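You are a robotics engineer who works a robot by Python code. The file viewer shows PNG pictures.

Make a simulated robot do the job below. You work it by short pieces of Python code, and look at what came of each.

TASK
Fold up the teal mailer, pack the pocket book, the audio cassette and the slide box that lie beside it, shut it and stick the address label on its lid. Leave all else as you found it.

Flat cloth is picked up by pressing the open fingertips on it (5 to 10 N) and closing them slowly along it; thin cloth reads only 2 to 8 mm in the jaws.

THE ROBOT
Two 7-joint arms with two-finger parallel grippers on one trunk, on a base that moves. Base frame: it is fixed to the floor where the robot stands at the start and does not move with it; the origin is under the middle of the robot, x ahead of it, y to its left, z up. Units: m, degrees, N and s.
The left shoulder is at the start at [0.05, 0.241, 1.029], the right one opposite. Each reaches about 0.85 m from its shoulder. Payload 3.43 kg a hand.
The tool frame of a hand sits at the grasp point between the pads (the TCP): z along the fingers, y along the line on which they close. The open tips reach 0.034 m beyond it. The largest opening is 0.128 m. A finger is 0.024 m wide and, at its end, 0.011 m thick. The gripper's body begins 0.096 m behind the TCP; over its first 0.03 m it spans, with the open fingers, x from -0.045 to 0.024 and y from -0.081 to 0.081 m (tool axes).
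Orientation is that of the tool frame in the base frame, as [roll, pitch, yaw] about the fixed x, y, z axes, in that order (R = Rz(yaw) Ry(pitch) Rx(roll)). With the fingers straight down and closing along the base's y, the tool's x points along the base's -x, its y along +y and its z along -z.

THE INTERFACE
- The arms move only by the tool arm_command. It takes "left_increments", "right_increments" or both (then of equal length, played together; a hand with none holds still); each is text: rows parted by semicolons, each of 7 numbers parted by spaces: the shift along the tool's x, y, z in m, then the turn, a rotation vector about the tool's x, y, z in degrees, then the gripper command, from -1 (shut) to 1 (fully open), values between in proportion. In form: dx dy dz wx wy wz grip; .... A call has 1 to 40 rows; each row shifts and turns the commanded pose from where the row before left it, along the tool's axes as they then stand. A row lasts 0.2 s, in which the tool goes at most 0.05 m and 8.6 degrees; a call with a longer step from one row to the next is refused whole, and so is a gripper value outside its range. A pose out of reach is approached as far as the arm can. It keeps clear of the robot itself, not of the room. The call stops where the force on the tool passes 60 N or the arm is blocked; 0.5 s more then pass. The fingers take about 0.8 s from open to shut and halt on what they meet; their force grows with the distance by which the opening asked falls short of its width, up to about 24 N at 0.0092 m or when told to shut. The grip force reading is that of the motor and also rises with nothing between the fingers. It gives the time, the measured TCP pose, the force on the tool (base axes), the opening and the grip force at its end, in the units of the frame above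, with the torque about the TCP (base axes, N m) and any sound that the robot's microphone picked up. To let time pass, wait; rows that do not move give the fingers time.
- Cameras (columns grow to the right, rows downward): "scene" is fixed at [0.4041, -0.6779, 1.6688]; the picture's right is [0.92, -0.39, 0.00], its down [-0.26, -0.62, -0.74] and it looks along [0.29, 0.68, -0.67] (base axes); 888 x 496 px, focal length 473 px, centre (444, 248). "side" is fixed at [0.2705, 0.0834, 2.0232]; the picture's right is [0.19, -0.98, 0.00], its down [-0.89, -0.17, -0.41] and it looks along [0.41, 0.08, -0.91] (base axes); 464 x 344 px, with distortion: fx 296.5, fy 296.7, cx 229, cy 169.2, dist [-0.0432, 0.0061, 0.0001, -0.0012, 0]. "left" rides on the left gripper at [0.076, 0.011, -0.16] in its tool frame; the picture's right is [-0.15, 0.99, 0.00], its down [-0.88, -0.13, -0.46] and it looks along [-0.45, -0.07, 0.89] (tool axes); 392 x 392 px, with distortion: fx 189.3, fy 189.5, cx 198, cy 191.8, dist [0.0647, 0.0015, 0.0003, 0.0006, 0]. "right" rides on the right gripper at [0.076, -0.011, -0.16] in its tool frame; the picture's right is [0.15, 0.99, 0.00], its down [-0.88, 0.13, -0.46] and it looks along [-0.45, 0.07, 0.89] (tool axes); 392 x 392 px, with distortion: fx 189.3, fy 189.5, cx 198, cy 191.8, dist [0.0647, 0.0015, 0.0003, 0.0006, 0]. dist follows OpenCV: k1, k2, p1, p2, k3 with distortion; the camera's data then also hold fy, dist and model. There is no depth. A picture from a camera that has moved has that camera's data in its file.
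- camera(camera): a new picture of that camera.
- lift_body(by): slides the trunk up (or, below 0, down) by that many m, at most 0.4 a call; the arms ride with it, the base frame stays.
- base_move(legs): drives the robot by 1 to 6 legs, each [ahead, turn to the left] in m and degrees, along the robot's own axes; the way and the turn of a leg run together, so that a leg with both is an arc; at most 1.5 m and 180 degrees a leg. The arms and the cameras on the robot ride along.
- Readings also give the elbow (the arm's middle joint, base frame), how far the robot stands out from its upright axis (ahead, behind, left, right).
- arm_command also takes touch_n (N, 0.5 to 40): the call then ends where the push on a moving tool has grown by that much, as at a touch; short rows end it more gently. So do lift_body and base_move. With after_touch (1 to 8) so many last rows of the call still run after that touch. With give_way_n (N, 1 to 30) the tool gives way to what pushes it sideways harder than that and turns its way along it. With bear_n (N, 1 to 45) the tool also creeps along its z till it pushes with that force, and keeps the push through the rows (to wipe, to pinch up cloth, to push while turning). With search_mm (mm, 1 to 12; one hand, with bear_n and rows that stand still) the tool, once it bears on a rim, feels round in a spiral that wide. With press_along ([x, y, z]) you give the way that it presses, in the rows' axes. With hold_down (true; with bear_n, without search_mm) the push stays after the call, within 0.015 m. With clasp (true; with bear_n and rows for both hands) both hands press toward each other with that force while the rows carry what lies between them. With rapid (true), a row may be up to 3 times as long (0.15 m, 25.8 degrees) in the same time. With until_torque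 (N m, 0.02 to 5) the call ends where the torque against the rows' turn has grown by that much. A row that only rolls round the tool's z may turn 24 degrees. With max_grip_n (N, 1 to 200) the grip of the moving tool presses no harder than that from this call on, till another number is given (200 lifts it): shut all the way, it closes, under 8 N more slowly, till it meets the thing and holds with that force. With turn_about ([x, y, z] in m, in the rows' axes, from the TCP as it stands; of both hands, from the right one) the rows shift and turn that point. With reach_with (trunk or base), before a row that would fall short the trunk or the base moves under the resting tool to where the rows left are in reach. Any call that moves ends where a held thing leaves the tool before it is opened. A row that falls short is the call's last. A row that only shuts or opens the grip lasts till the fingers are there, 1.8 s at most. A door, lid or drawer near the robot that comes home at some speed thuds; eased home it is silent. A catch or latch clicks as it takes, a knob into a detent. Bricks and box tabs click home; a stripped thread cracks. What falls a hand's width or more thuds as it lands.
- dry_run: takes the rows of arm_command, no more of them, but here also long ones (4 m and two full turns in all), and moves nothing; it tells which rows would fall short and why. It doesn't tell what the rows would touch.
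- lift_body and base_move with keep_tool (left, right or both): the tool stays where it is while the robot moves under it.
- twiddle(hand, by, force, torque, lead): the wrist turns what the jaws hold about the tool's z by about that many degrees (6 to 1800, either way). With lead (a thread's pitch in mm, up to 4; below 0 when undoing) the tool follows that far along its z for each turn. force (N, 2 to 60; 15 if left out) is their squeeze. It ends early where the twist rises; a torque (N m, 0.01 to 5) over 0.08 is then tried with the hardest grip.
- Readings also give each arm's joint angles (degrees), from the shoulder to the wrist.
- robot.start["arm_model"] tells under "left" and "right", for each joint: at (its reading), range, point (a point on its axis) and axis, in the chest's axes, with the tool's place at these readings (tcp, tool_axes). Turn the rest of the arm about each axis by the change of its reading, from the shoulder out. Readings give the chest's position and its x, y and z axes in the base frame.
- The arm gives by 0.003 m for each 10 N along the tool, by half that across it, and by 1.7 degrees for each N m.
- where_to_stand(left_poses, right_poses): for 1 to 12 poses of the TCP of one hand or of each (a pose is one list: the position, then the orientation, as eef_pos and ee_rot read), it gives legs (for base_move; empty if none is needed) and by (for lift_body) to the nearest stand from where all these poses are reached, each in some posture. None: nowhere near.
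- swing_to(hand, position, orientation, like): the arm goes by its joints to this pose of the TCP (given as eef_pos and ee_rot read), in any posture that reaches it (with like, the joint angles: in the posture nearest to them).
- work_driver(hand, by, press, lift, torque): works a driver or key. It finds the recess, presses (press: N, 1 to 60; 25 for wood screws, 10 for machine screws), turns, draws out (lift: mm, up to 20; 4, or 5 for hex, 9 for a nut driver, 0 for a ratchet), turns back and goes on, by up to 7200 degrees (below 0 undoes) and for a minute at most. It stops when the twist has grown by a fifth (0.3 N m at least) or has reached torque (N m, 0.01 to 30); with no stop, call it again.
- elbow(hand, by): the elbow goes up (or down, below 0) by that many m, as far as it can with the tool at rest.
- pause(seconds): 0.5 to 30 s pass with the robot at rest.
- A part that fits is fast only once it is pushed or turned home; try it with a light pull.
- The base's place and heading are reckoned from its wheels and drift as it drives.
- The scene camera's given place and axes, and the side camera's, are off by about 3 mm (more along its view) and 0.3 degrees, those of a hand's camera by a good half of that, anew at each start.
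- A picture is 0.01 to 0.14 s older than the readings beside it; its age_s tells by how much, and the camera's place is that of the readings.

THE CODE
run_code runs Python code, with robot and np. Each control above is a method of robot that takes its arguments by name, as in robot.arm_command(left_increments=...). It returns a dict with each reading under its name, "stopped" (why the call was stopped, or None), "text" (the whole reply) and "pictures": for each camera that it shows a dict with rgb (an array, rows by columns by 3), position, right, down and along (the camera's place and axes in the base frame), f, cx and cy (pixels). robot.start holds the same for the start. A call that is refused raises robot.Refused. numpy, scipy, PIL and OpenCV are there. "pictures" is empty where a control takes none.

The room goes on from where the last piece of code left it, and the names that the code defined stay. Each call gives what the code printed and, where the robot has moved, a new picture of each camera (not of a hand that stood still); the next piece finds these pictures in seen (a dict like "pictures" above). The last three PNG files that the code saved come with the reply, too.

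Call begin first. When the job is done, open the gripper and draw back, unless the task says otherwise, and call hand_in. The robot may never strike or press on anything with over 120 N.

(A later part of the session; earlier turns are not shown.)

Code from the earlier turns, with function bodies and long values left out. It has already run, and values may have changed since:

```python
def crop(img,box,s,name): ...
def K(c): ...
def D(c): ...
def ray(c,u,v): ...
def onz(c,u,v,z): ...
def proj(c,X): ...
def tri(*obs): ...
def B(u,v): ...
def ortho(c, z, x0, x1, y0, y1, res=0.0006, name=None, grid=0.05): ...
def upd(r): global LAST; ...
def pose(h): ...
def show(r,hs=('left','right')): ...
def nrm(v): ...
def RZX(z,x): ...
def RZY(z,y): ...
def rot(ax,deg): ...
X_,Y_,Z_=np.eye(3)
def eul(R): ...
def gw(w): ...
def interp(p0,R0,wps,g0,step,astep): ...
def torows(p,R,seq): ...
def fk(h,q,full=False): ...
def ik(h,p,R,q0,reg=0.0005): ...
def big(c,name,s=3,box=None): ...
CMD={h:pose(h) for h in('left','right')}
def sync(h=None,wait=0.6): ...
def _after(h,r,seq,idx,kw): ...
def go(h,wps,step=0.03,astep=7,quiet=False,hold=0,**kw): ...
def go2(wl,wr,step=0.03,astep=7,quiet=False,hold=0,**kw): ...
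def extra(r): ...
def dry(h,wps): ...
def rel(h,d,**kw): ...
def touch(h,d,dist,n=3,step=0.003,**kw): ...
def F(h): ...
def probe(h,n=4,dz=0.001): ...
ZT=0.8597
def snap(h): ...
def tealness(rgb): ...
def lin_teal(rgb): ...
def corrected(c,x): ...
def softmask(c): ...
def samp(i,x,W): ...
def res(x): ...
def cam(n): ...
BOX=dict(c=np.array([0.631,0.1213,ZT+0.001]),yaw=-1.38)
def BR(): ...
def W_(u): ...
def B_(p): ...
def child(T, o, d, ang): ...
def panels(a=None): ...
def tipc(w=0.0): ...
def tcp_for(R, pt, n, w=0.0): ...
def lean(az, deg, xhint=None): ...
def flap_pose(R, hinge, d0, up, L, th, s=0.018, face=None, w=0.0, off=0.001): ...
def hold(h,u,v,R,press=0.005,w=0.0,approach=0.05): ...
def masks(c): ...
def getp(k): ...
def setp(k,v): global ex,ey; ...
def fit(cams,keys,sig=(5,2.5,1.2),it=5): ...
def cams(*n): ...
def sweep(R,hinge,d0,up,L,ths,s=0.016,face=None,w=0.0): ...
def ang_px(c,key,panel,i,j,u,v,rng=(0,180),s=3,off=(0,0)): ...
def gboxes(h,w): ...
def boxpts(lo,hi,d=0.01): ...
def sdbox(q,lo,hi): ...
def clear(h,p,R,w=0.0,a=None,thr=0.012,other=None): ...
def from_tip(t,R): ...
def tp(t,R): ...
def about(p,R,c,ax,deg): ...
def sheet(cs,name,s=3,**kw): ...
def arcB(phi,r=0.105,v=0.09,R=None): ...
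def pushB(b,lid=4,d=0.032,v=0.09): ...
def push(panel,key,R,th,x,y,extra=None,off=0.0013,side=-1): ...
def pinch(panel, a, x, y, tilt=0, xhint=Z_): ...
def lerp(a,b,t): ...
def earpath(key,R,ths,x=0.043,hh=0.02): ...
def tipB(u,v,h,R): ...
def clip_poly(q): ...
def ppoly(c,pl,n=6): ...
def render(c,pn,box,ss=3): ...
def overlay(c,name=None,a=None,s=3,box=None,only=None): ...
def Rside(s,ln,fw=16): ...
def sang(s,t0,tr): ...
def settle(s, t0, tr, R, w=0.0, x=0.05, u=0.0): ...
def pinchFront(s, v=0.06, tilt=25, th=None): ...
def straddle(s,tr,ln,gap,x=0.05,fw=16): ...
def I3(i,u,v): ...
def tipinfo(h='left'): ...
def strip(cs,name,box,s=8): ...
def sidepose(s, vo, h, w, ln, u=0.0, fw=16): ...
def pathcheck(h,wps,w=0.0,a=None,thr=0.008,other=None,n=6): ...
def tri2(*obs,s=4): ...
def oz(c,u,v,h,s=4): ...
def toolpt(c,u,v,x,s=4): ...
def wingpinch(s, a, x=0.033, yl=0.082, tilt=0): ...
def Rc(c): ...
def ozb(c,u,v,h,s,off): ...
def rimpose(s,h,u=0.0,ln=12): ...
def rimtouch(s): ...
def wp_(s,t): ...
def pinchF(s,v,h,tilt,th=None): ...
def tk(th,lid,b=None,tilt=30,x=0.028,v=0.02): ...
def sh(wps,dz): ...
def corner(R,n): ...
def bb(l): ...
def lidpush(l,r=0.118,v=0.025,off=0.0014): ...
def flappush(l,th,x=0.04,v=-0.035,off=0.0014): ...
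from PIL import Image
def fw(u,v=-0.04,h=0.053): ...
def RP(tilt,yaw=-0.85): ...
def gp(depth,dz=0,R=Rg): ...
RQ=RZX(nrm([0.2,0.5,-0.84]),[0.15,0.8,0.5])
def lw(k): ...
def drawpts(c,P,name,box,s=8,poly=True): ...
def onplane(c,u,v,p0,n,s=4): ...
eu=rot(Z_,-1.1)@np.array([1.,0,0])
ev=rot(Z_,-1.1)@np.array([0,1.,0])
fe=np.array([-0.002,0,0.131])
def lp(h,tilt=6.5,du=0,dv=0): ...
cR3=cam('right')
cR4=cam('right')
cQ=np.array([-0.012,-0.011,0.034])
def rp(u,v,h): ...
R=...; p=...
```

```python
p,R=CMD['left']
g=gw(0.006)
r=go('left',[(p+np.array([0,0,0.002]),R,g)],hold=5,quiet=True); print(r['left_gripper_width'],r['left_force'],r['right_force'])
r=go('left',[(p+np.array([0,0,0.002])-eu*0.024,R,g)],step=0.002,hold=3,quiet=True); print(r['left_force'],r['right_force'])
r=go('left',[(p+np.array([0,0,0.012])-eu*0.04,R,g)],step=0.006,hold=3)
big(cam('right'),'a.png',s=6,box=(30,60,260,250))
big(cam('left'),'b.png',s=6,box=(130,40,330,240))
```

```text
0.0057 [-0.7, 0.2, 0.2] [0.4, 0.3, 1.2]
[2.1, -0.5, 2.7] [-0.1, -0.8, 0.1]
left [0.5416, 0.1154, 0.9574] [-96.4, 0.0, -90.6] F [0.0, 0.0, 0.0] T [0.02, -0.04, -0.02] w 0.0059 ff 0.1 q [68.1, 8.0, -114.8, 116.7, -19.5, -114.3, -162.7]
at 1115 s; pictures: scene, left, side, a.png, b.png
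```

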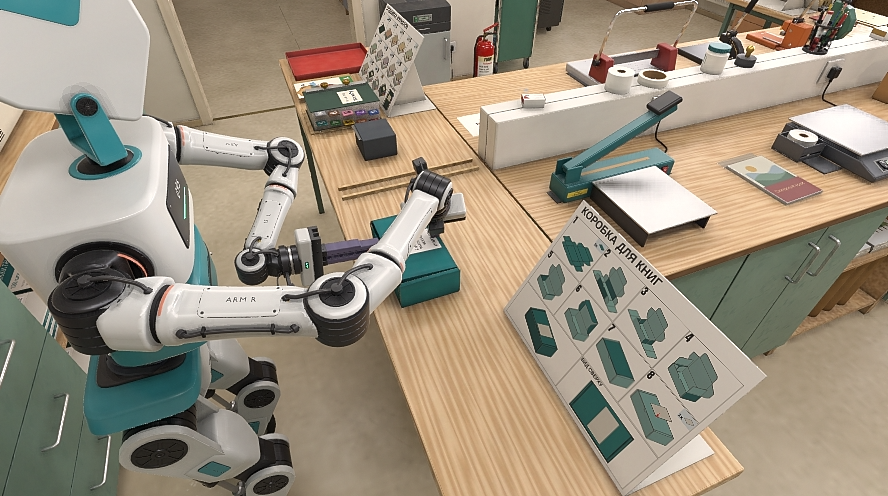

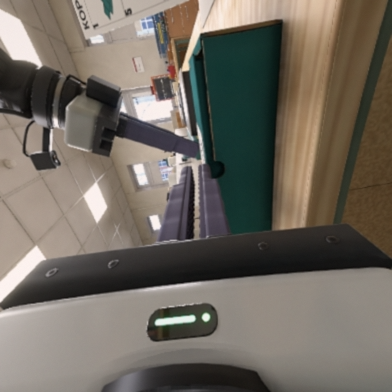

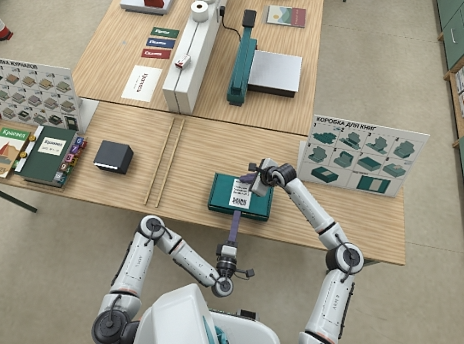

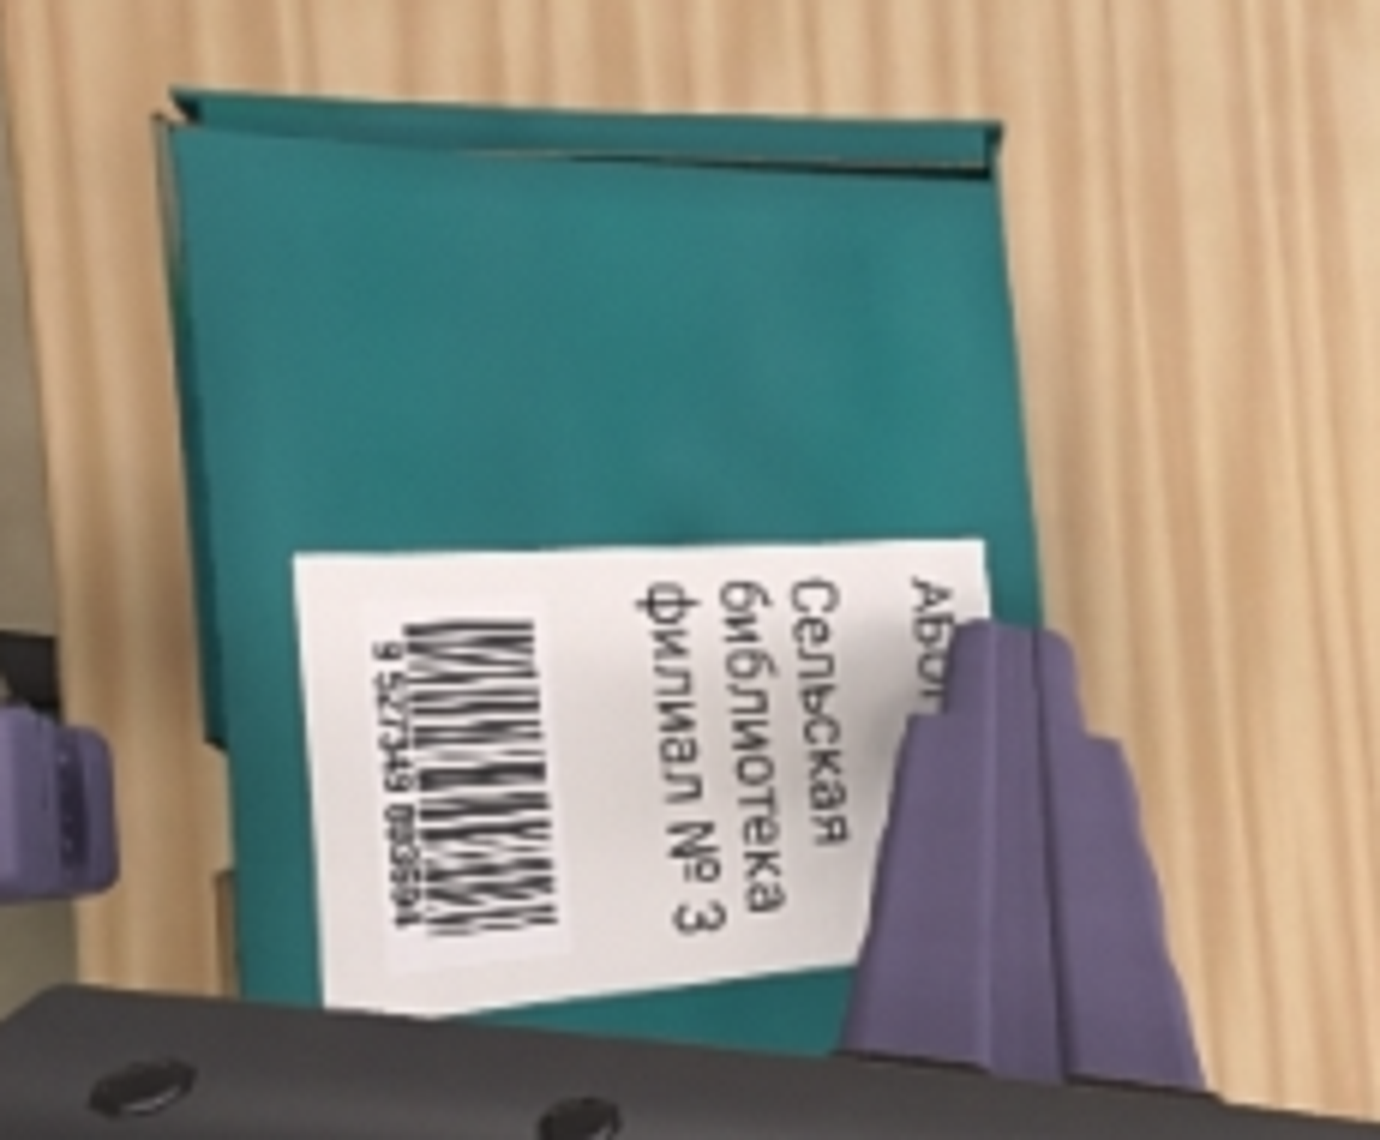

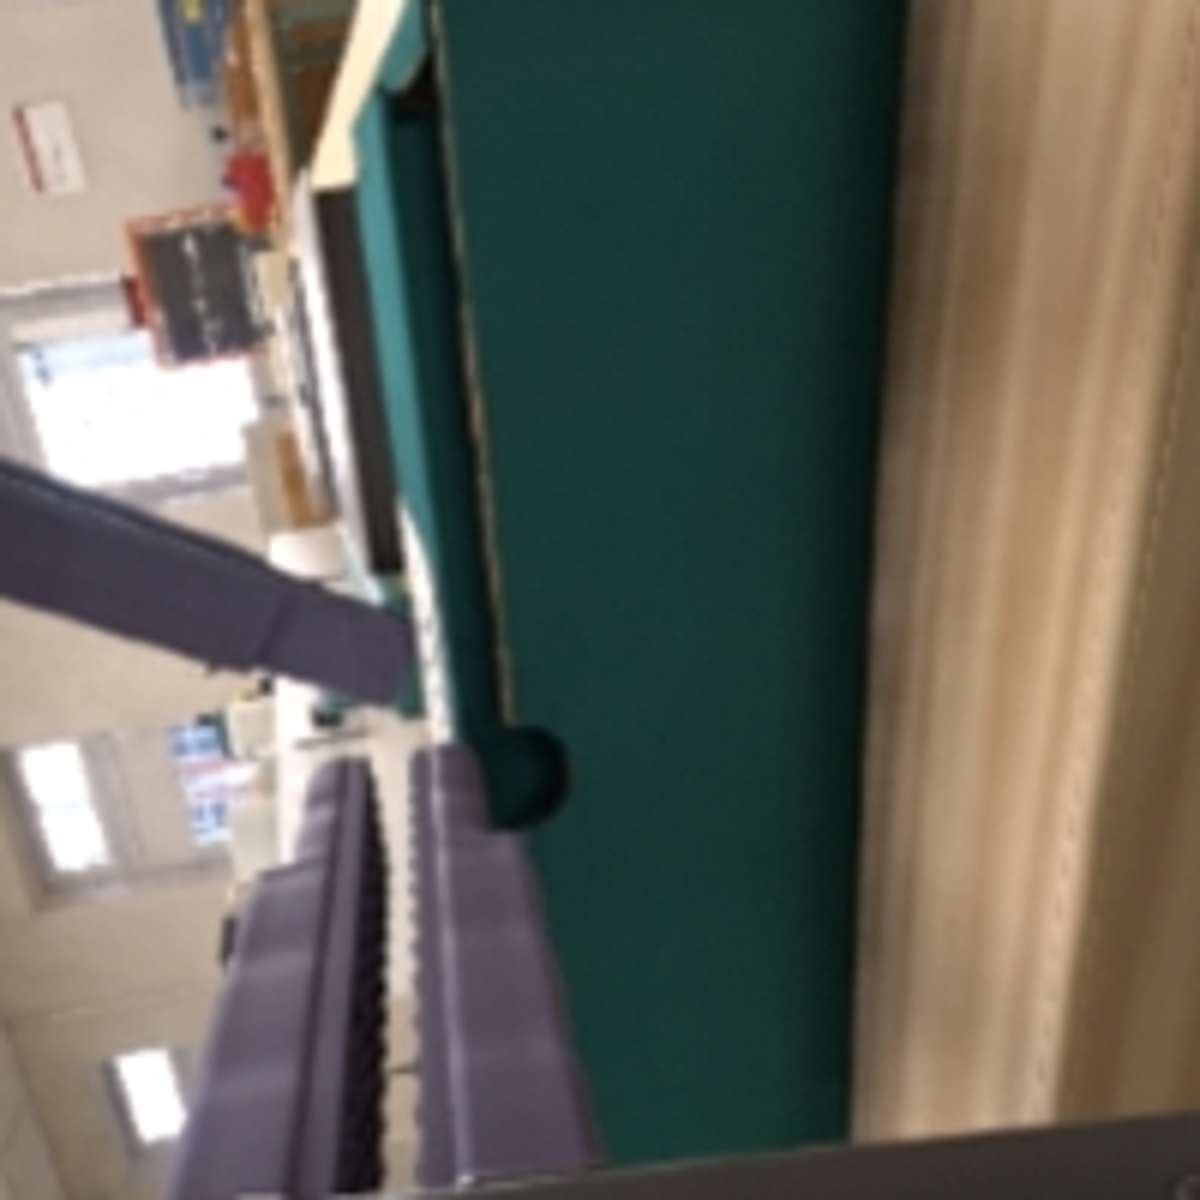

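```python
def presspt(u,v,n=8,h0=0.082,hold=1.0,up=True):
    r=go('right',[rp(u,v,h0)],step=0.015,hold=1,quiet=True)
    r=go('right',[rp(u,v,0.058)],step=0.002,touch_n=n*0.6,quiet=True) if False else go('right',[rp(u,v,0.058)],step=0.002,bear_n=None,quiet=True) if False else None
    return r
r=rel('right',[0,0,0.012],step=0.006,hold=2,quiet=True)
big(cam('left'),'b.png',s=8,box=(150,40,270,200))
r=go('right',[rp(-0.005,0,0.086)],step=0.015,hold=2,quiet=True)
for h in [0.076,0.073,0.070,0.068,0.067,0.066,0.065,0.064]:
    r=go('right',[rp(-0.005,0,h)],step=0.002,hold=3,quiet=True)
    p,R=pose('right'); print(round(h,4),np.round(B_(p+R@cQ)*1000,1),r['right_force'],r['right_torque'])
    if r['right_force'][2]>8: break
big(cam('right'),'a.png',s=6,box=(70,60,300,250))
big(cam('left'),'c.png',s=8,box=(150,40,270,200))
```

```text
0.076 [-4.1 -0.3 76.3] [0.6, -0.1, -0.2] [-0.03, 0.01, 0.05]
0.073 [-4.1  0.6 74.6] [0.0, -0.4, 1.5] [-0.01, -0.01, -0.01]
0.07 [-4.2 -0.6 70.9] [-0.7, 0.0, 0.6] [0.0, -0.02, 0.02]
0.068 [-3.3  1.3 67.9] [1.0, -0.8, 2.4] [0.01, -0.01, -0.01]
0.067 [-3.3  1.3 67.8] [1.7, 0.2, 1.9] [0.02, 0.01, -0.01]
0.066 [-3.3  1.3 67.7] [0.3, -1.3, 4.0] [0.01, -0.03, -0.02]
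0.065 [-3.4  1.3 67.7] [1.1, -0.5, 3.6] [0.03, -0.06, 0.01]
0.064 [-3.3  1.3 67.5] [1.6, -0.7, 6.8] [0.0, -0.07, 0.0]
at 1125 s; pictures: scene, right, side, b.png, a.png, c.png
```

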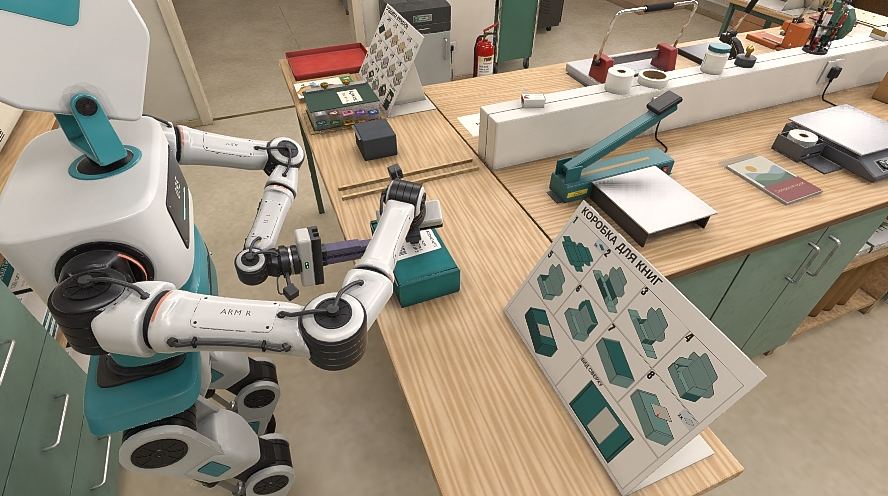

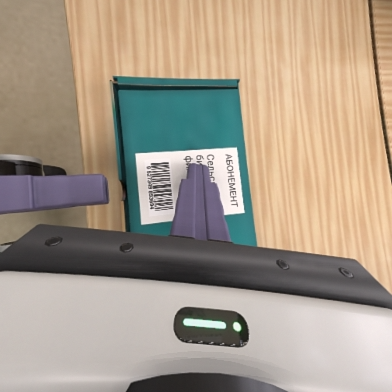

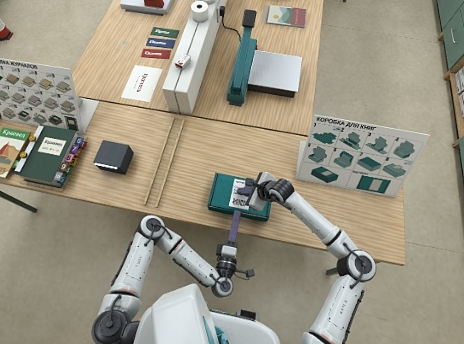

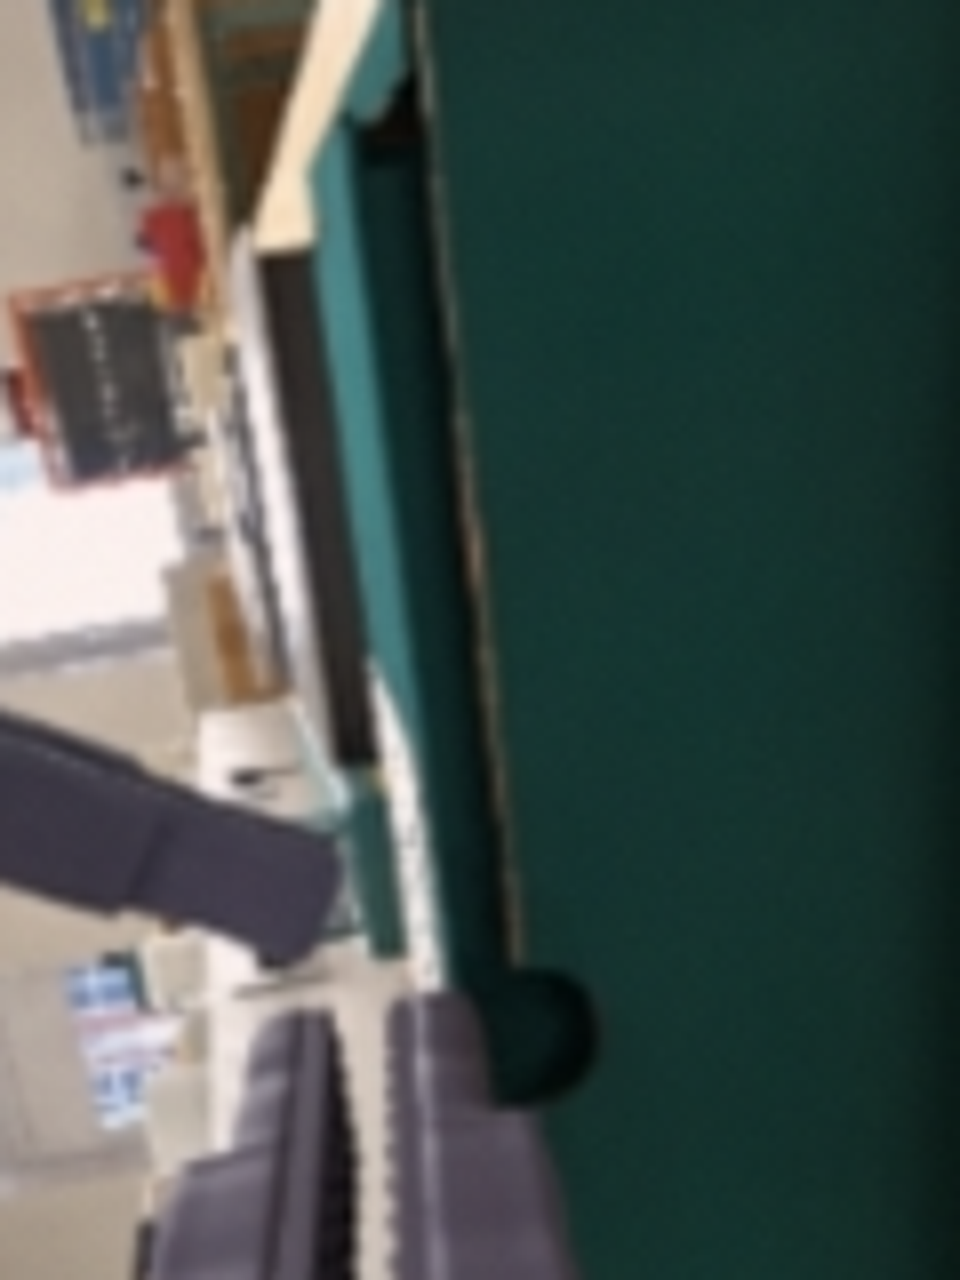

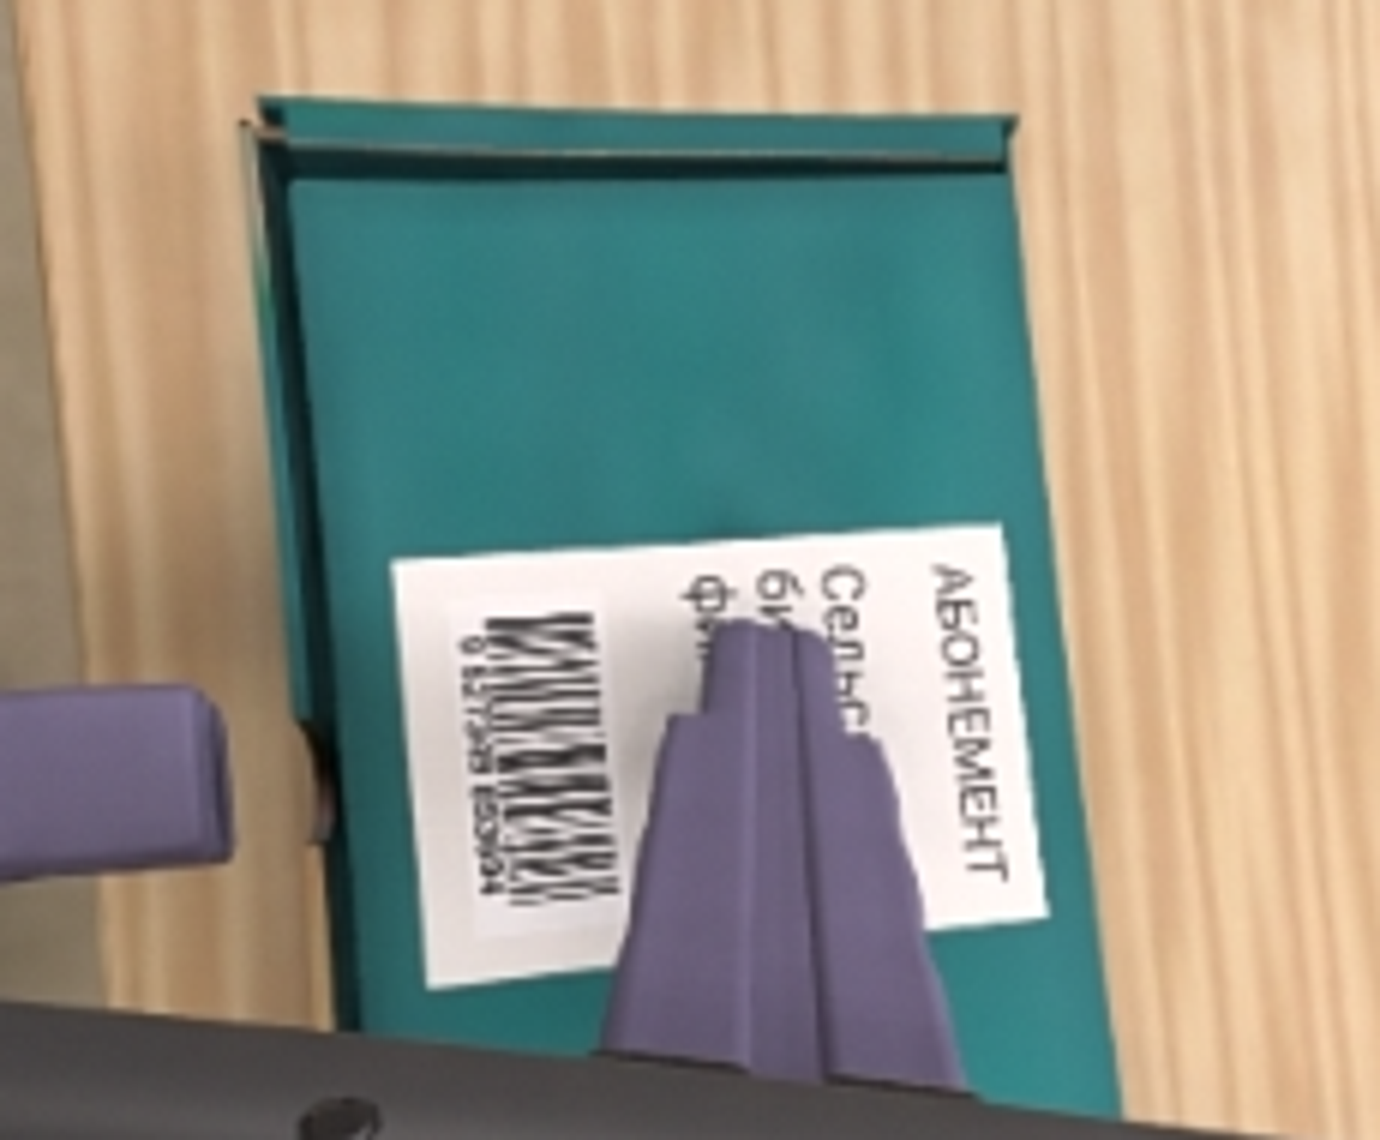

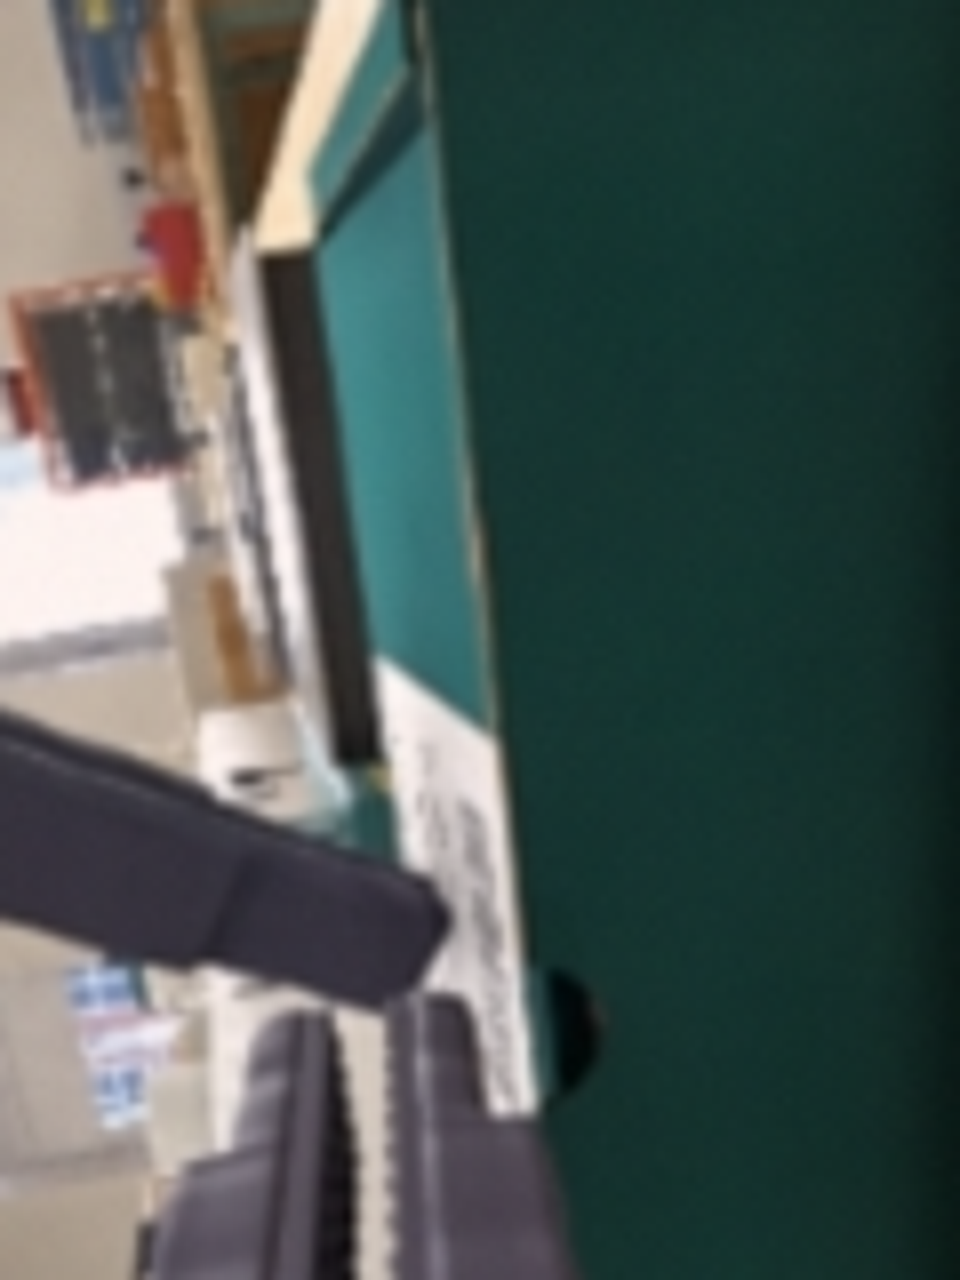

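```python
def hs(u): return 0.0679+(u+0.003)*0.035
r=upd(robot.pause(seconds=2))
r=rel('right',[0,0,0.013],step=0.005,hold=1,quiet=True); sync('right',0.5)
for (u,v) in [(0.045,0.028),(0.045,0.0),(0.045,-0.028),(0.02,-0.014),(0.02,0.014),(-0.003,0.028),(-0.003,-0.028),(-0.025,-0.014),(-0.025,0.014),(-0.047,0.028),(-0.047,-0.028),(-0.047,0.0)]:
    r=go('right',[rp(u,v,hs(u)+0.008),rp(u,v,hs(u)+0.003)],step=0.012,hold=1,quiet=True)
    r=go('right',[rp(u,v,hs(u)-0.0045)],step=0.002,hold=7,quiet=True)
    p,R=pose('right'); print((u,v),np.round(B_(p+R@cQ)*1000,1),r['right_force'])
    if r['stopped']: break
    if (u,v)!=(-0.047,0.0): go('right',[rp(u,v,hs(u)+0.008)],step=0.006,hold=1,quiet=True)
big(cam('right'),'a.png',s=6,box=(110,60,340,250))
```

```text
(0.045, 0.028) [45.4 27.6 70.1] [0.1, -1.8, 8.3]
(0.045, 0.0) [44.4 -0.1 69.7] [-2.6, -0.6, 9.6]
(0.045, -0.028) [ 43.6 -29.1  69.6] [-4.2, -2.7, 11.1]
(0.02, -0.014) [ 17.6 -14.3  69. ] [0.2, -1.6, 11.7]
(0.02, 0.014) [18.7 14.7 69.1] [0.7, -0.8, 10.8]
(-0.003, 0.028) [-3.2 29.  68. ] [0.5, 0.2, 10.4]
(-0.003, -0.028) [ -4.5 -27.5  67.4] [-3.8, -2.5, 13.2]
(-0.025, -0.014) [-25.9 -14.7  67.8] [-0.9, -2.2, 13.0]
(-0.025, 0.014) [-25.2  12.8  67.8] [-0.6, -2.4, 13.6]
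(-0.047, 0.028) [-47.5  28.2  66.6] [-1.5, -3.7, 14.4]
(-0.047, -0.028) [-49.5 -27.9  65.4] [-5.1, -2.9, 16.9]
(-0.047, 0.0) [-48.4   1.1  67.3] [-2.6, -3.5, 16.9]
at 1184 s; pictures: scene, right, side, a.png
```

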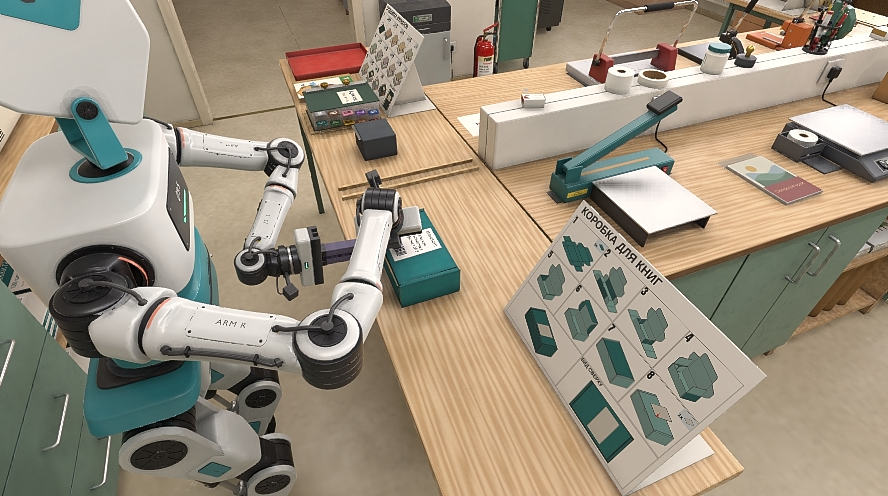

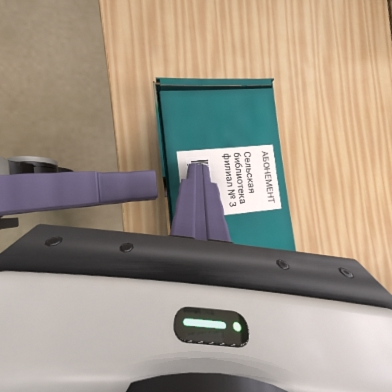

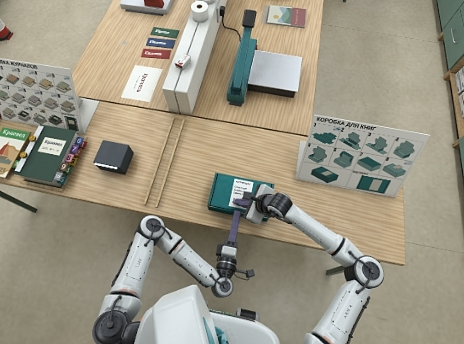

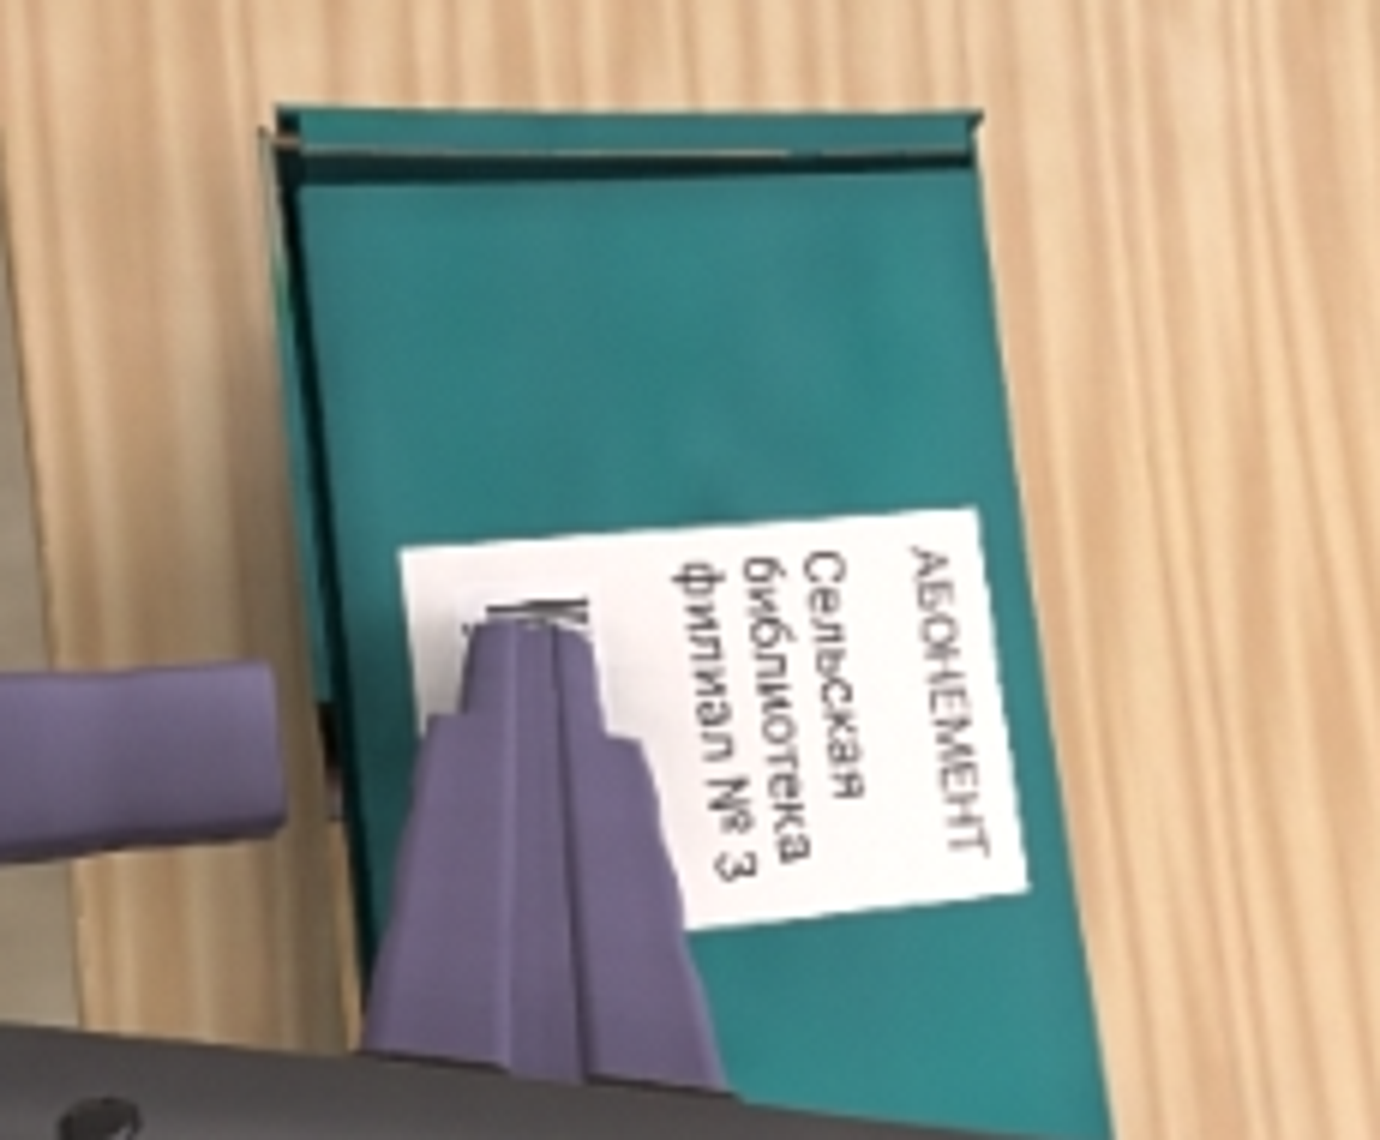

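```python
r=rel('right',[0,0,0.004],step=0.002,hold=4,quiet=True); print(r['right_force'])
sync('left',0.5)
Rf=RP(8,-1.1)
def lf(u,v=0.03,h=0.052): return (W_([u,v,h])-Rf[:,2]*0.034,Rf,-1)
w=[lf(-0.084,h=0.08),lf(-0.084)]
dry('left',w+[lf(-0.07)])
r=go('left',w,step=0.008,hold=3,touch_n=4)
for u in [-0.078,-0.075,-0.073,-0.072,-0.071,-0.070]:
    r=go('left',[lf(u)],step=0.002,hold=4,quiet=True)
    p,R=pose('left'); print(u,np.round(B_(p+R[:,2]*0.034)*1000,1),r['left_force'],r['right_force'])
    if r['left_force'][0]<-3.3: break
big(cam('right'),'a.png',s=6,box=(110,60,340,250))
```

```text
[-0.5, -0.5, 10.6]
DRY left 3 every row is in reach
left [0.5387, 0.1471, 0.9174] [-98.3, 0.3, -91.1] F [0.1, 0.5, 0.6] T [0.01, 0.0, -0.05] w 0.0001 ff 19.0 q [66.3, 13.6, -119.3, 118.3, -22.3, -111.5, -159.0]
-0.078 [-77.6  29.9  52.1] [0.2, -0.4, 0.1] [-1.8, -0.8, 10.2]
-0.075 [-74.5  30.8  52.1] [0.1, -0.1, 0.0] [-1.8, -0.2, 8.9]
-0.073 [-73.3  29.7  52.1] [-3.0, -0.4, -0.2] [-0.3, -0.5, 11.3]
-0.072 [-73.2  30.7  51.3] [-3.5, 0.9, -1.1] [-0.3, -0.6, 10.2]
at 1194 s; pictures: scene, left, side, a.png
```

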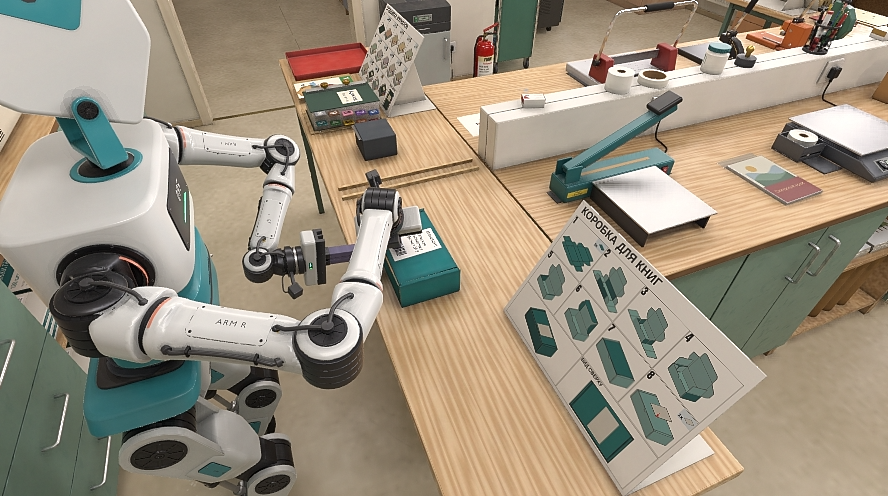

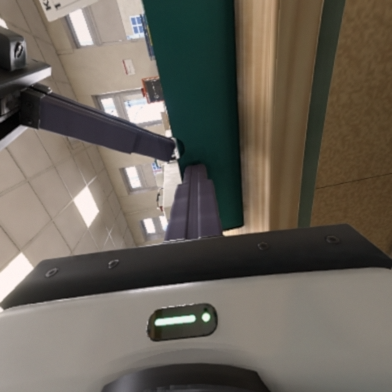

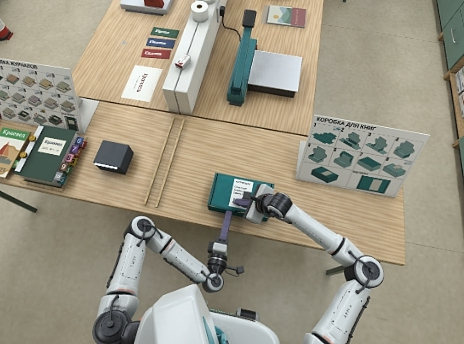

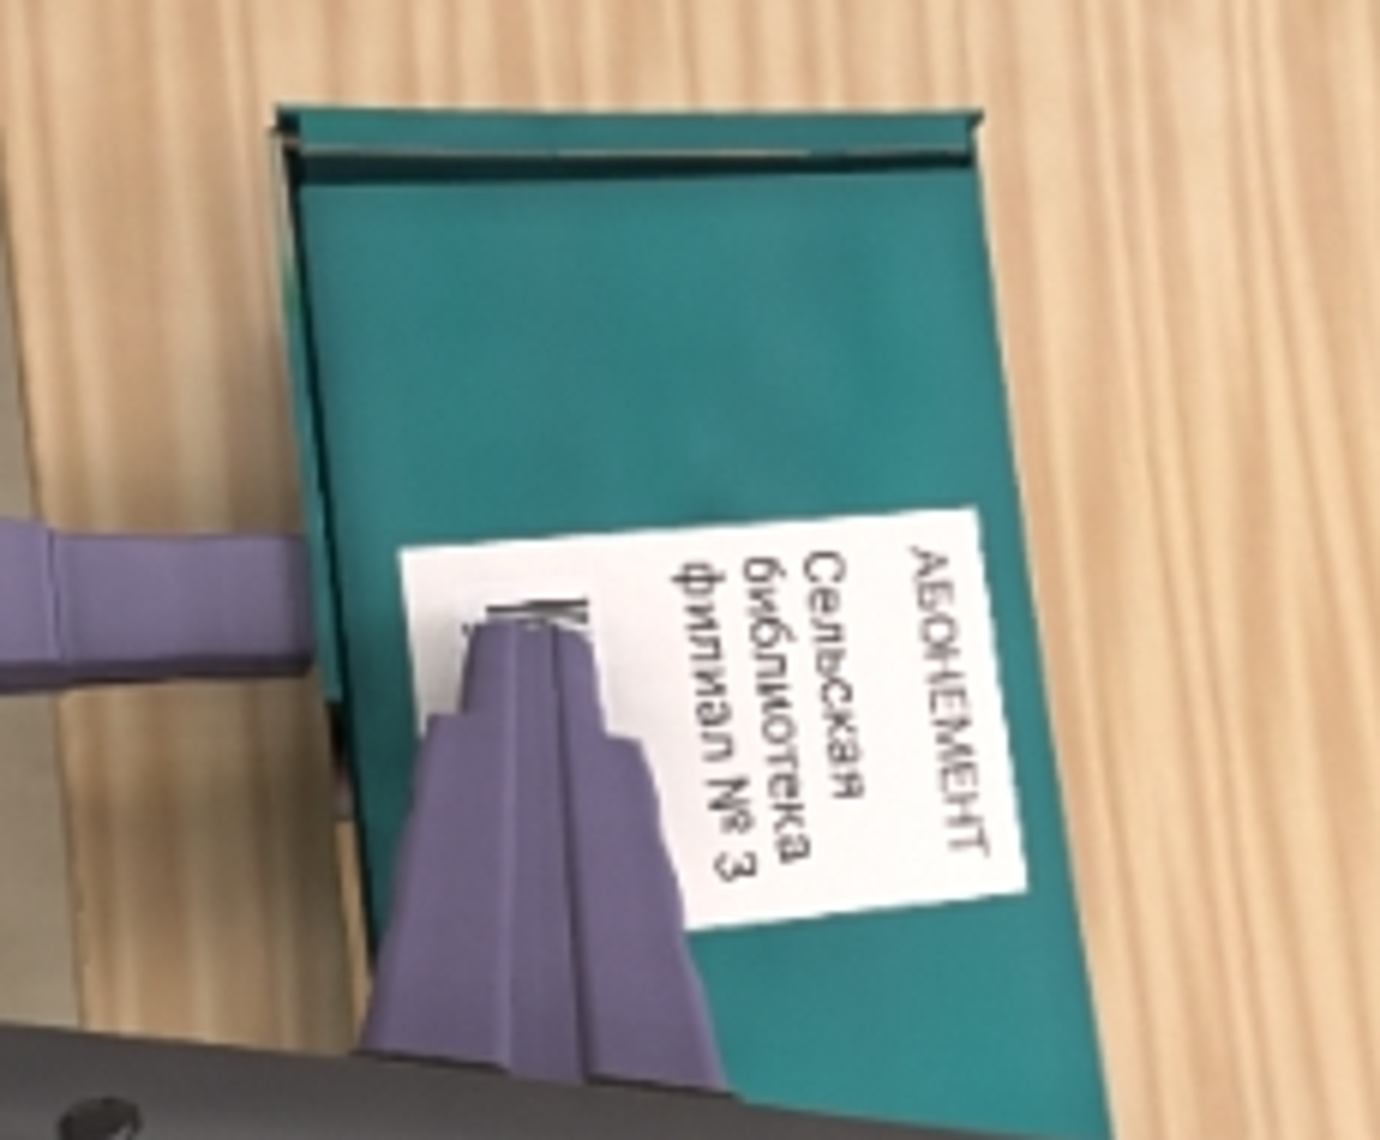

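```python
for u in [-0.071,-0.070,-0.069]:
    r=go('left',[lf(u)],step=0.002,hold=4,quiet=True)
    p,R=pose('left'); print(u,np.round(B_(p+R[:,2]*0.034)*1000,1),r['left_force'],r['right_force'])
    if r['left_force'][0]<-5.5: break
for i in range(2):
    r=upd(robot.pause(seconds=30)); print(r['left_force'],r['right_force']); extra(r)
big(cam('right'),'a.png',s=6,box=(110,60,340,250))
```

```text
-0.071 [-70.8  30.3  52.4] [-2.7, 0.8, -0.8] [0.2, -0.4, 11.1]
-0.07 [-70.5  30.3  52.4] [-4.3, 1.3, 0.2] [-0.8, -0.1, 10.3]
-0.069 [-71.3  30.9  51.8] [-5.1, 0.4, 0.0] [0.0, -0.2, 9.0]
[-4.7, 0.5, -0.6] [1.4, -0.8, 9.5]
[-2.9, 0.9, -0.4] [1.2, -0.7, 10.3]
at 1257 s; pictures: scene, left, side, a.png
```

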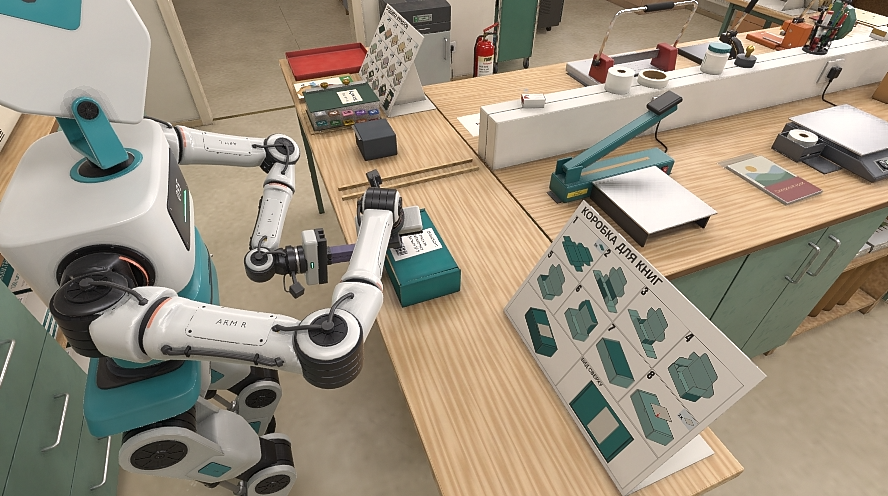

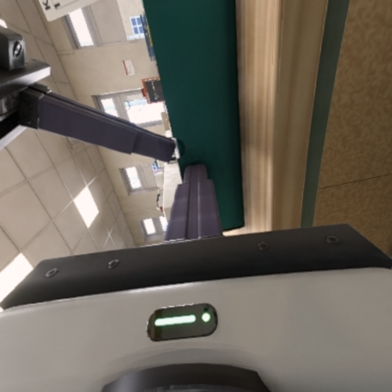

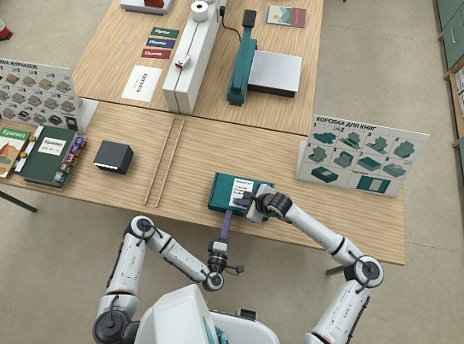

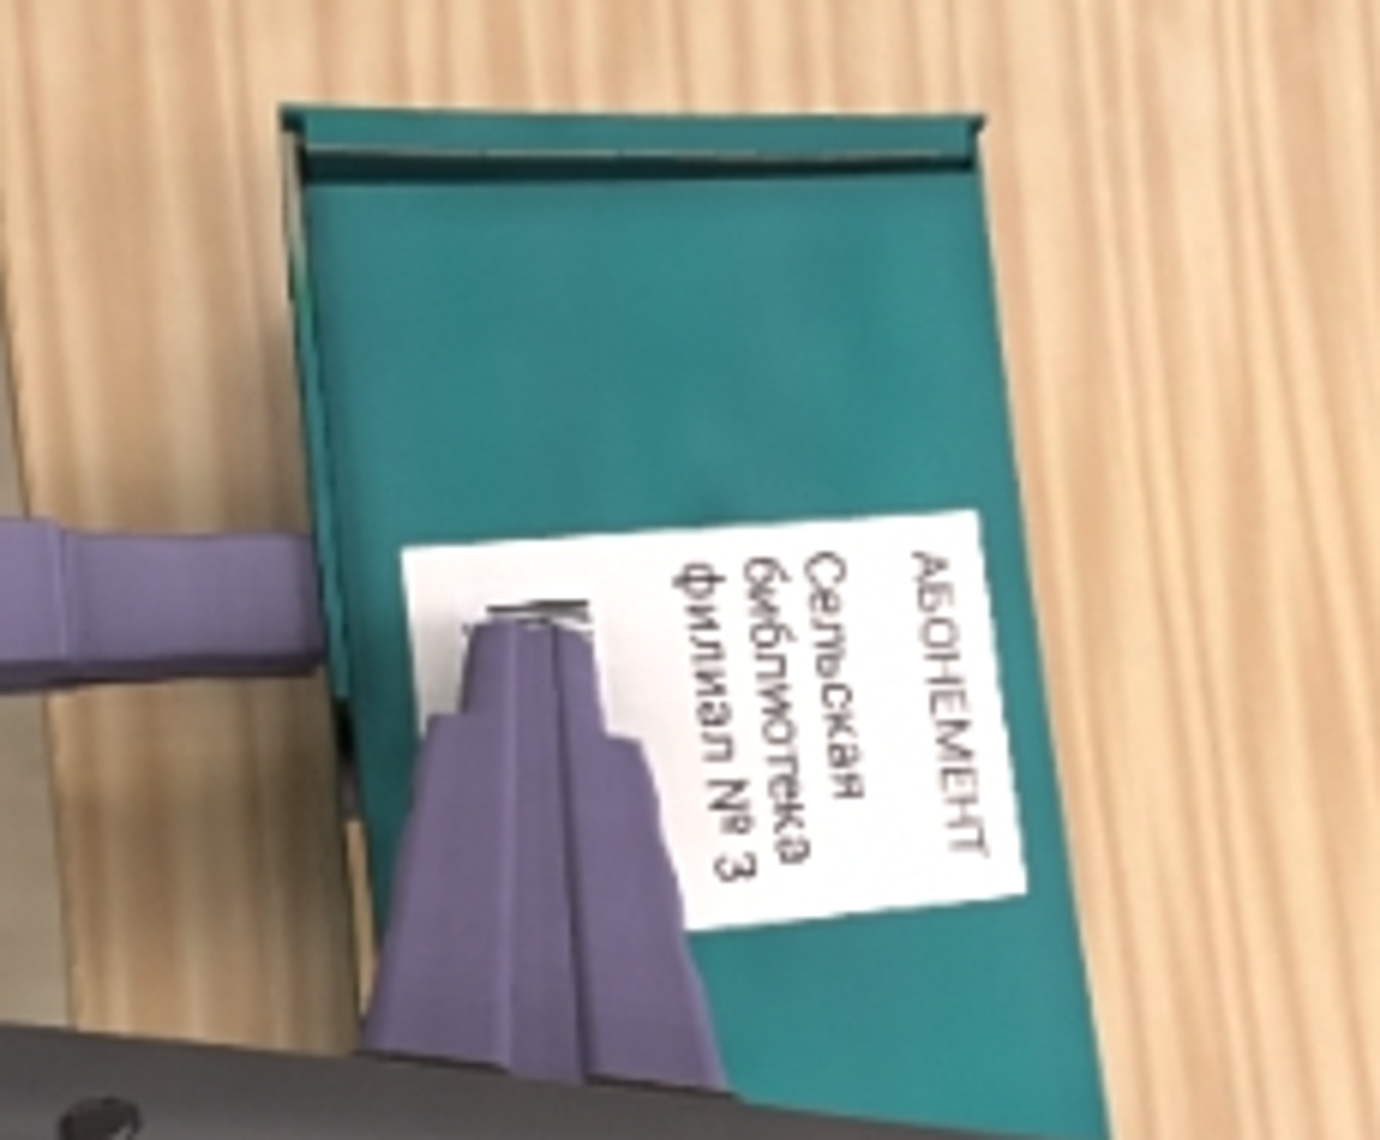

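```python
r=go('left',[lf(-0.084)],step=0.003,hold=1,quiet=True)
r=go('left',[lf(-0.10,v=0.07,h=0.10)],step=0.015,hold=2)
r=rel('right',[0,0,0.014],step=0.003,hold=1,quiet=True)
sync('right',0.5)
r=go('right',[(np.array([0.665,0.02,1.04]),RQ)],step=0.02,hold=2)
cR5=cam('right'); cL7=cam('left')
r=upd(robot.pause(seconds=30)); extra(r)
cR6=cam('right'); cL8=cam('left')
ortho(cR6,ZT+0.070,0.57,0.74,-0.02,0.25,res=0.00018,name='a.png',grid=0)
A=Image.fromarray(cL7['rgb']).crop((150,0,330,240)).resize((720,960),Image.BICUBIC); B2=Image.fromarray(cL8['rgb']).crop((150,0,330,240)).resize((720,960),Image.BICUBIC)
I=Image.new('RGB',(1440,960)); I.paste(A,(0,0)); I.paste(B2,(720,0)); I.save('b.png')
```

```text
left [0.5222, 0.1893, 0.9667] [-98.3, 0.3, -91.1] F [-0.2, -0.2, 0.2] T [0.0, 0.02, 0.01] w 0.0001 ff 18.6 q [70.7, 21.7, -118.3, 132.1, -22.7, -115.1, -163.0]
right [0.6646, 0.0182, 1.042] [173.9, -32.4, 79.6] F [-0.1, 0.6, -0.8] T [0.01, -0.01, -0.02] w 0.0001 ff 18.7 q [88.7, 38.0, -77.1, 84.6, -79.7, 71.4, -32.3]
at 1294 s; pictures: scene, right, left, side, a.png, b.png
```

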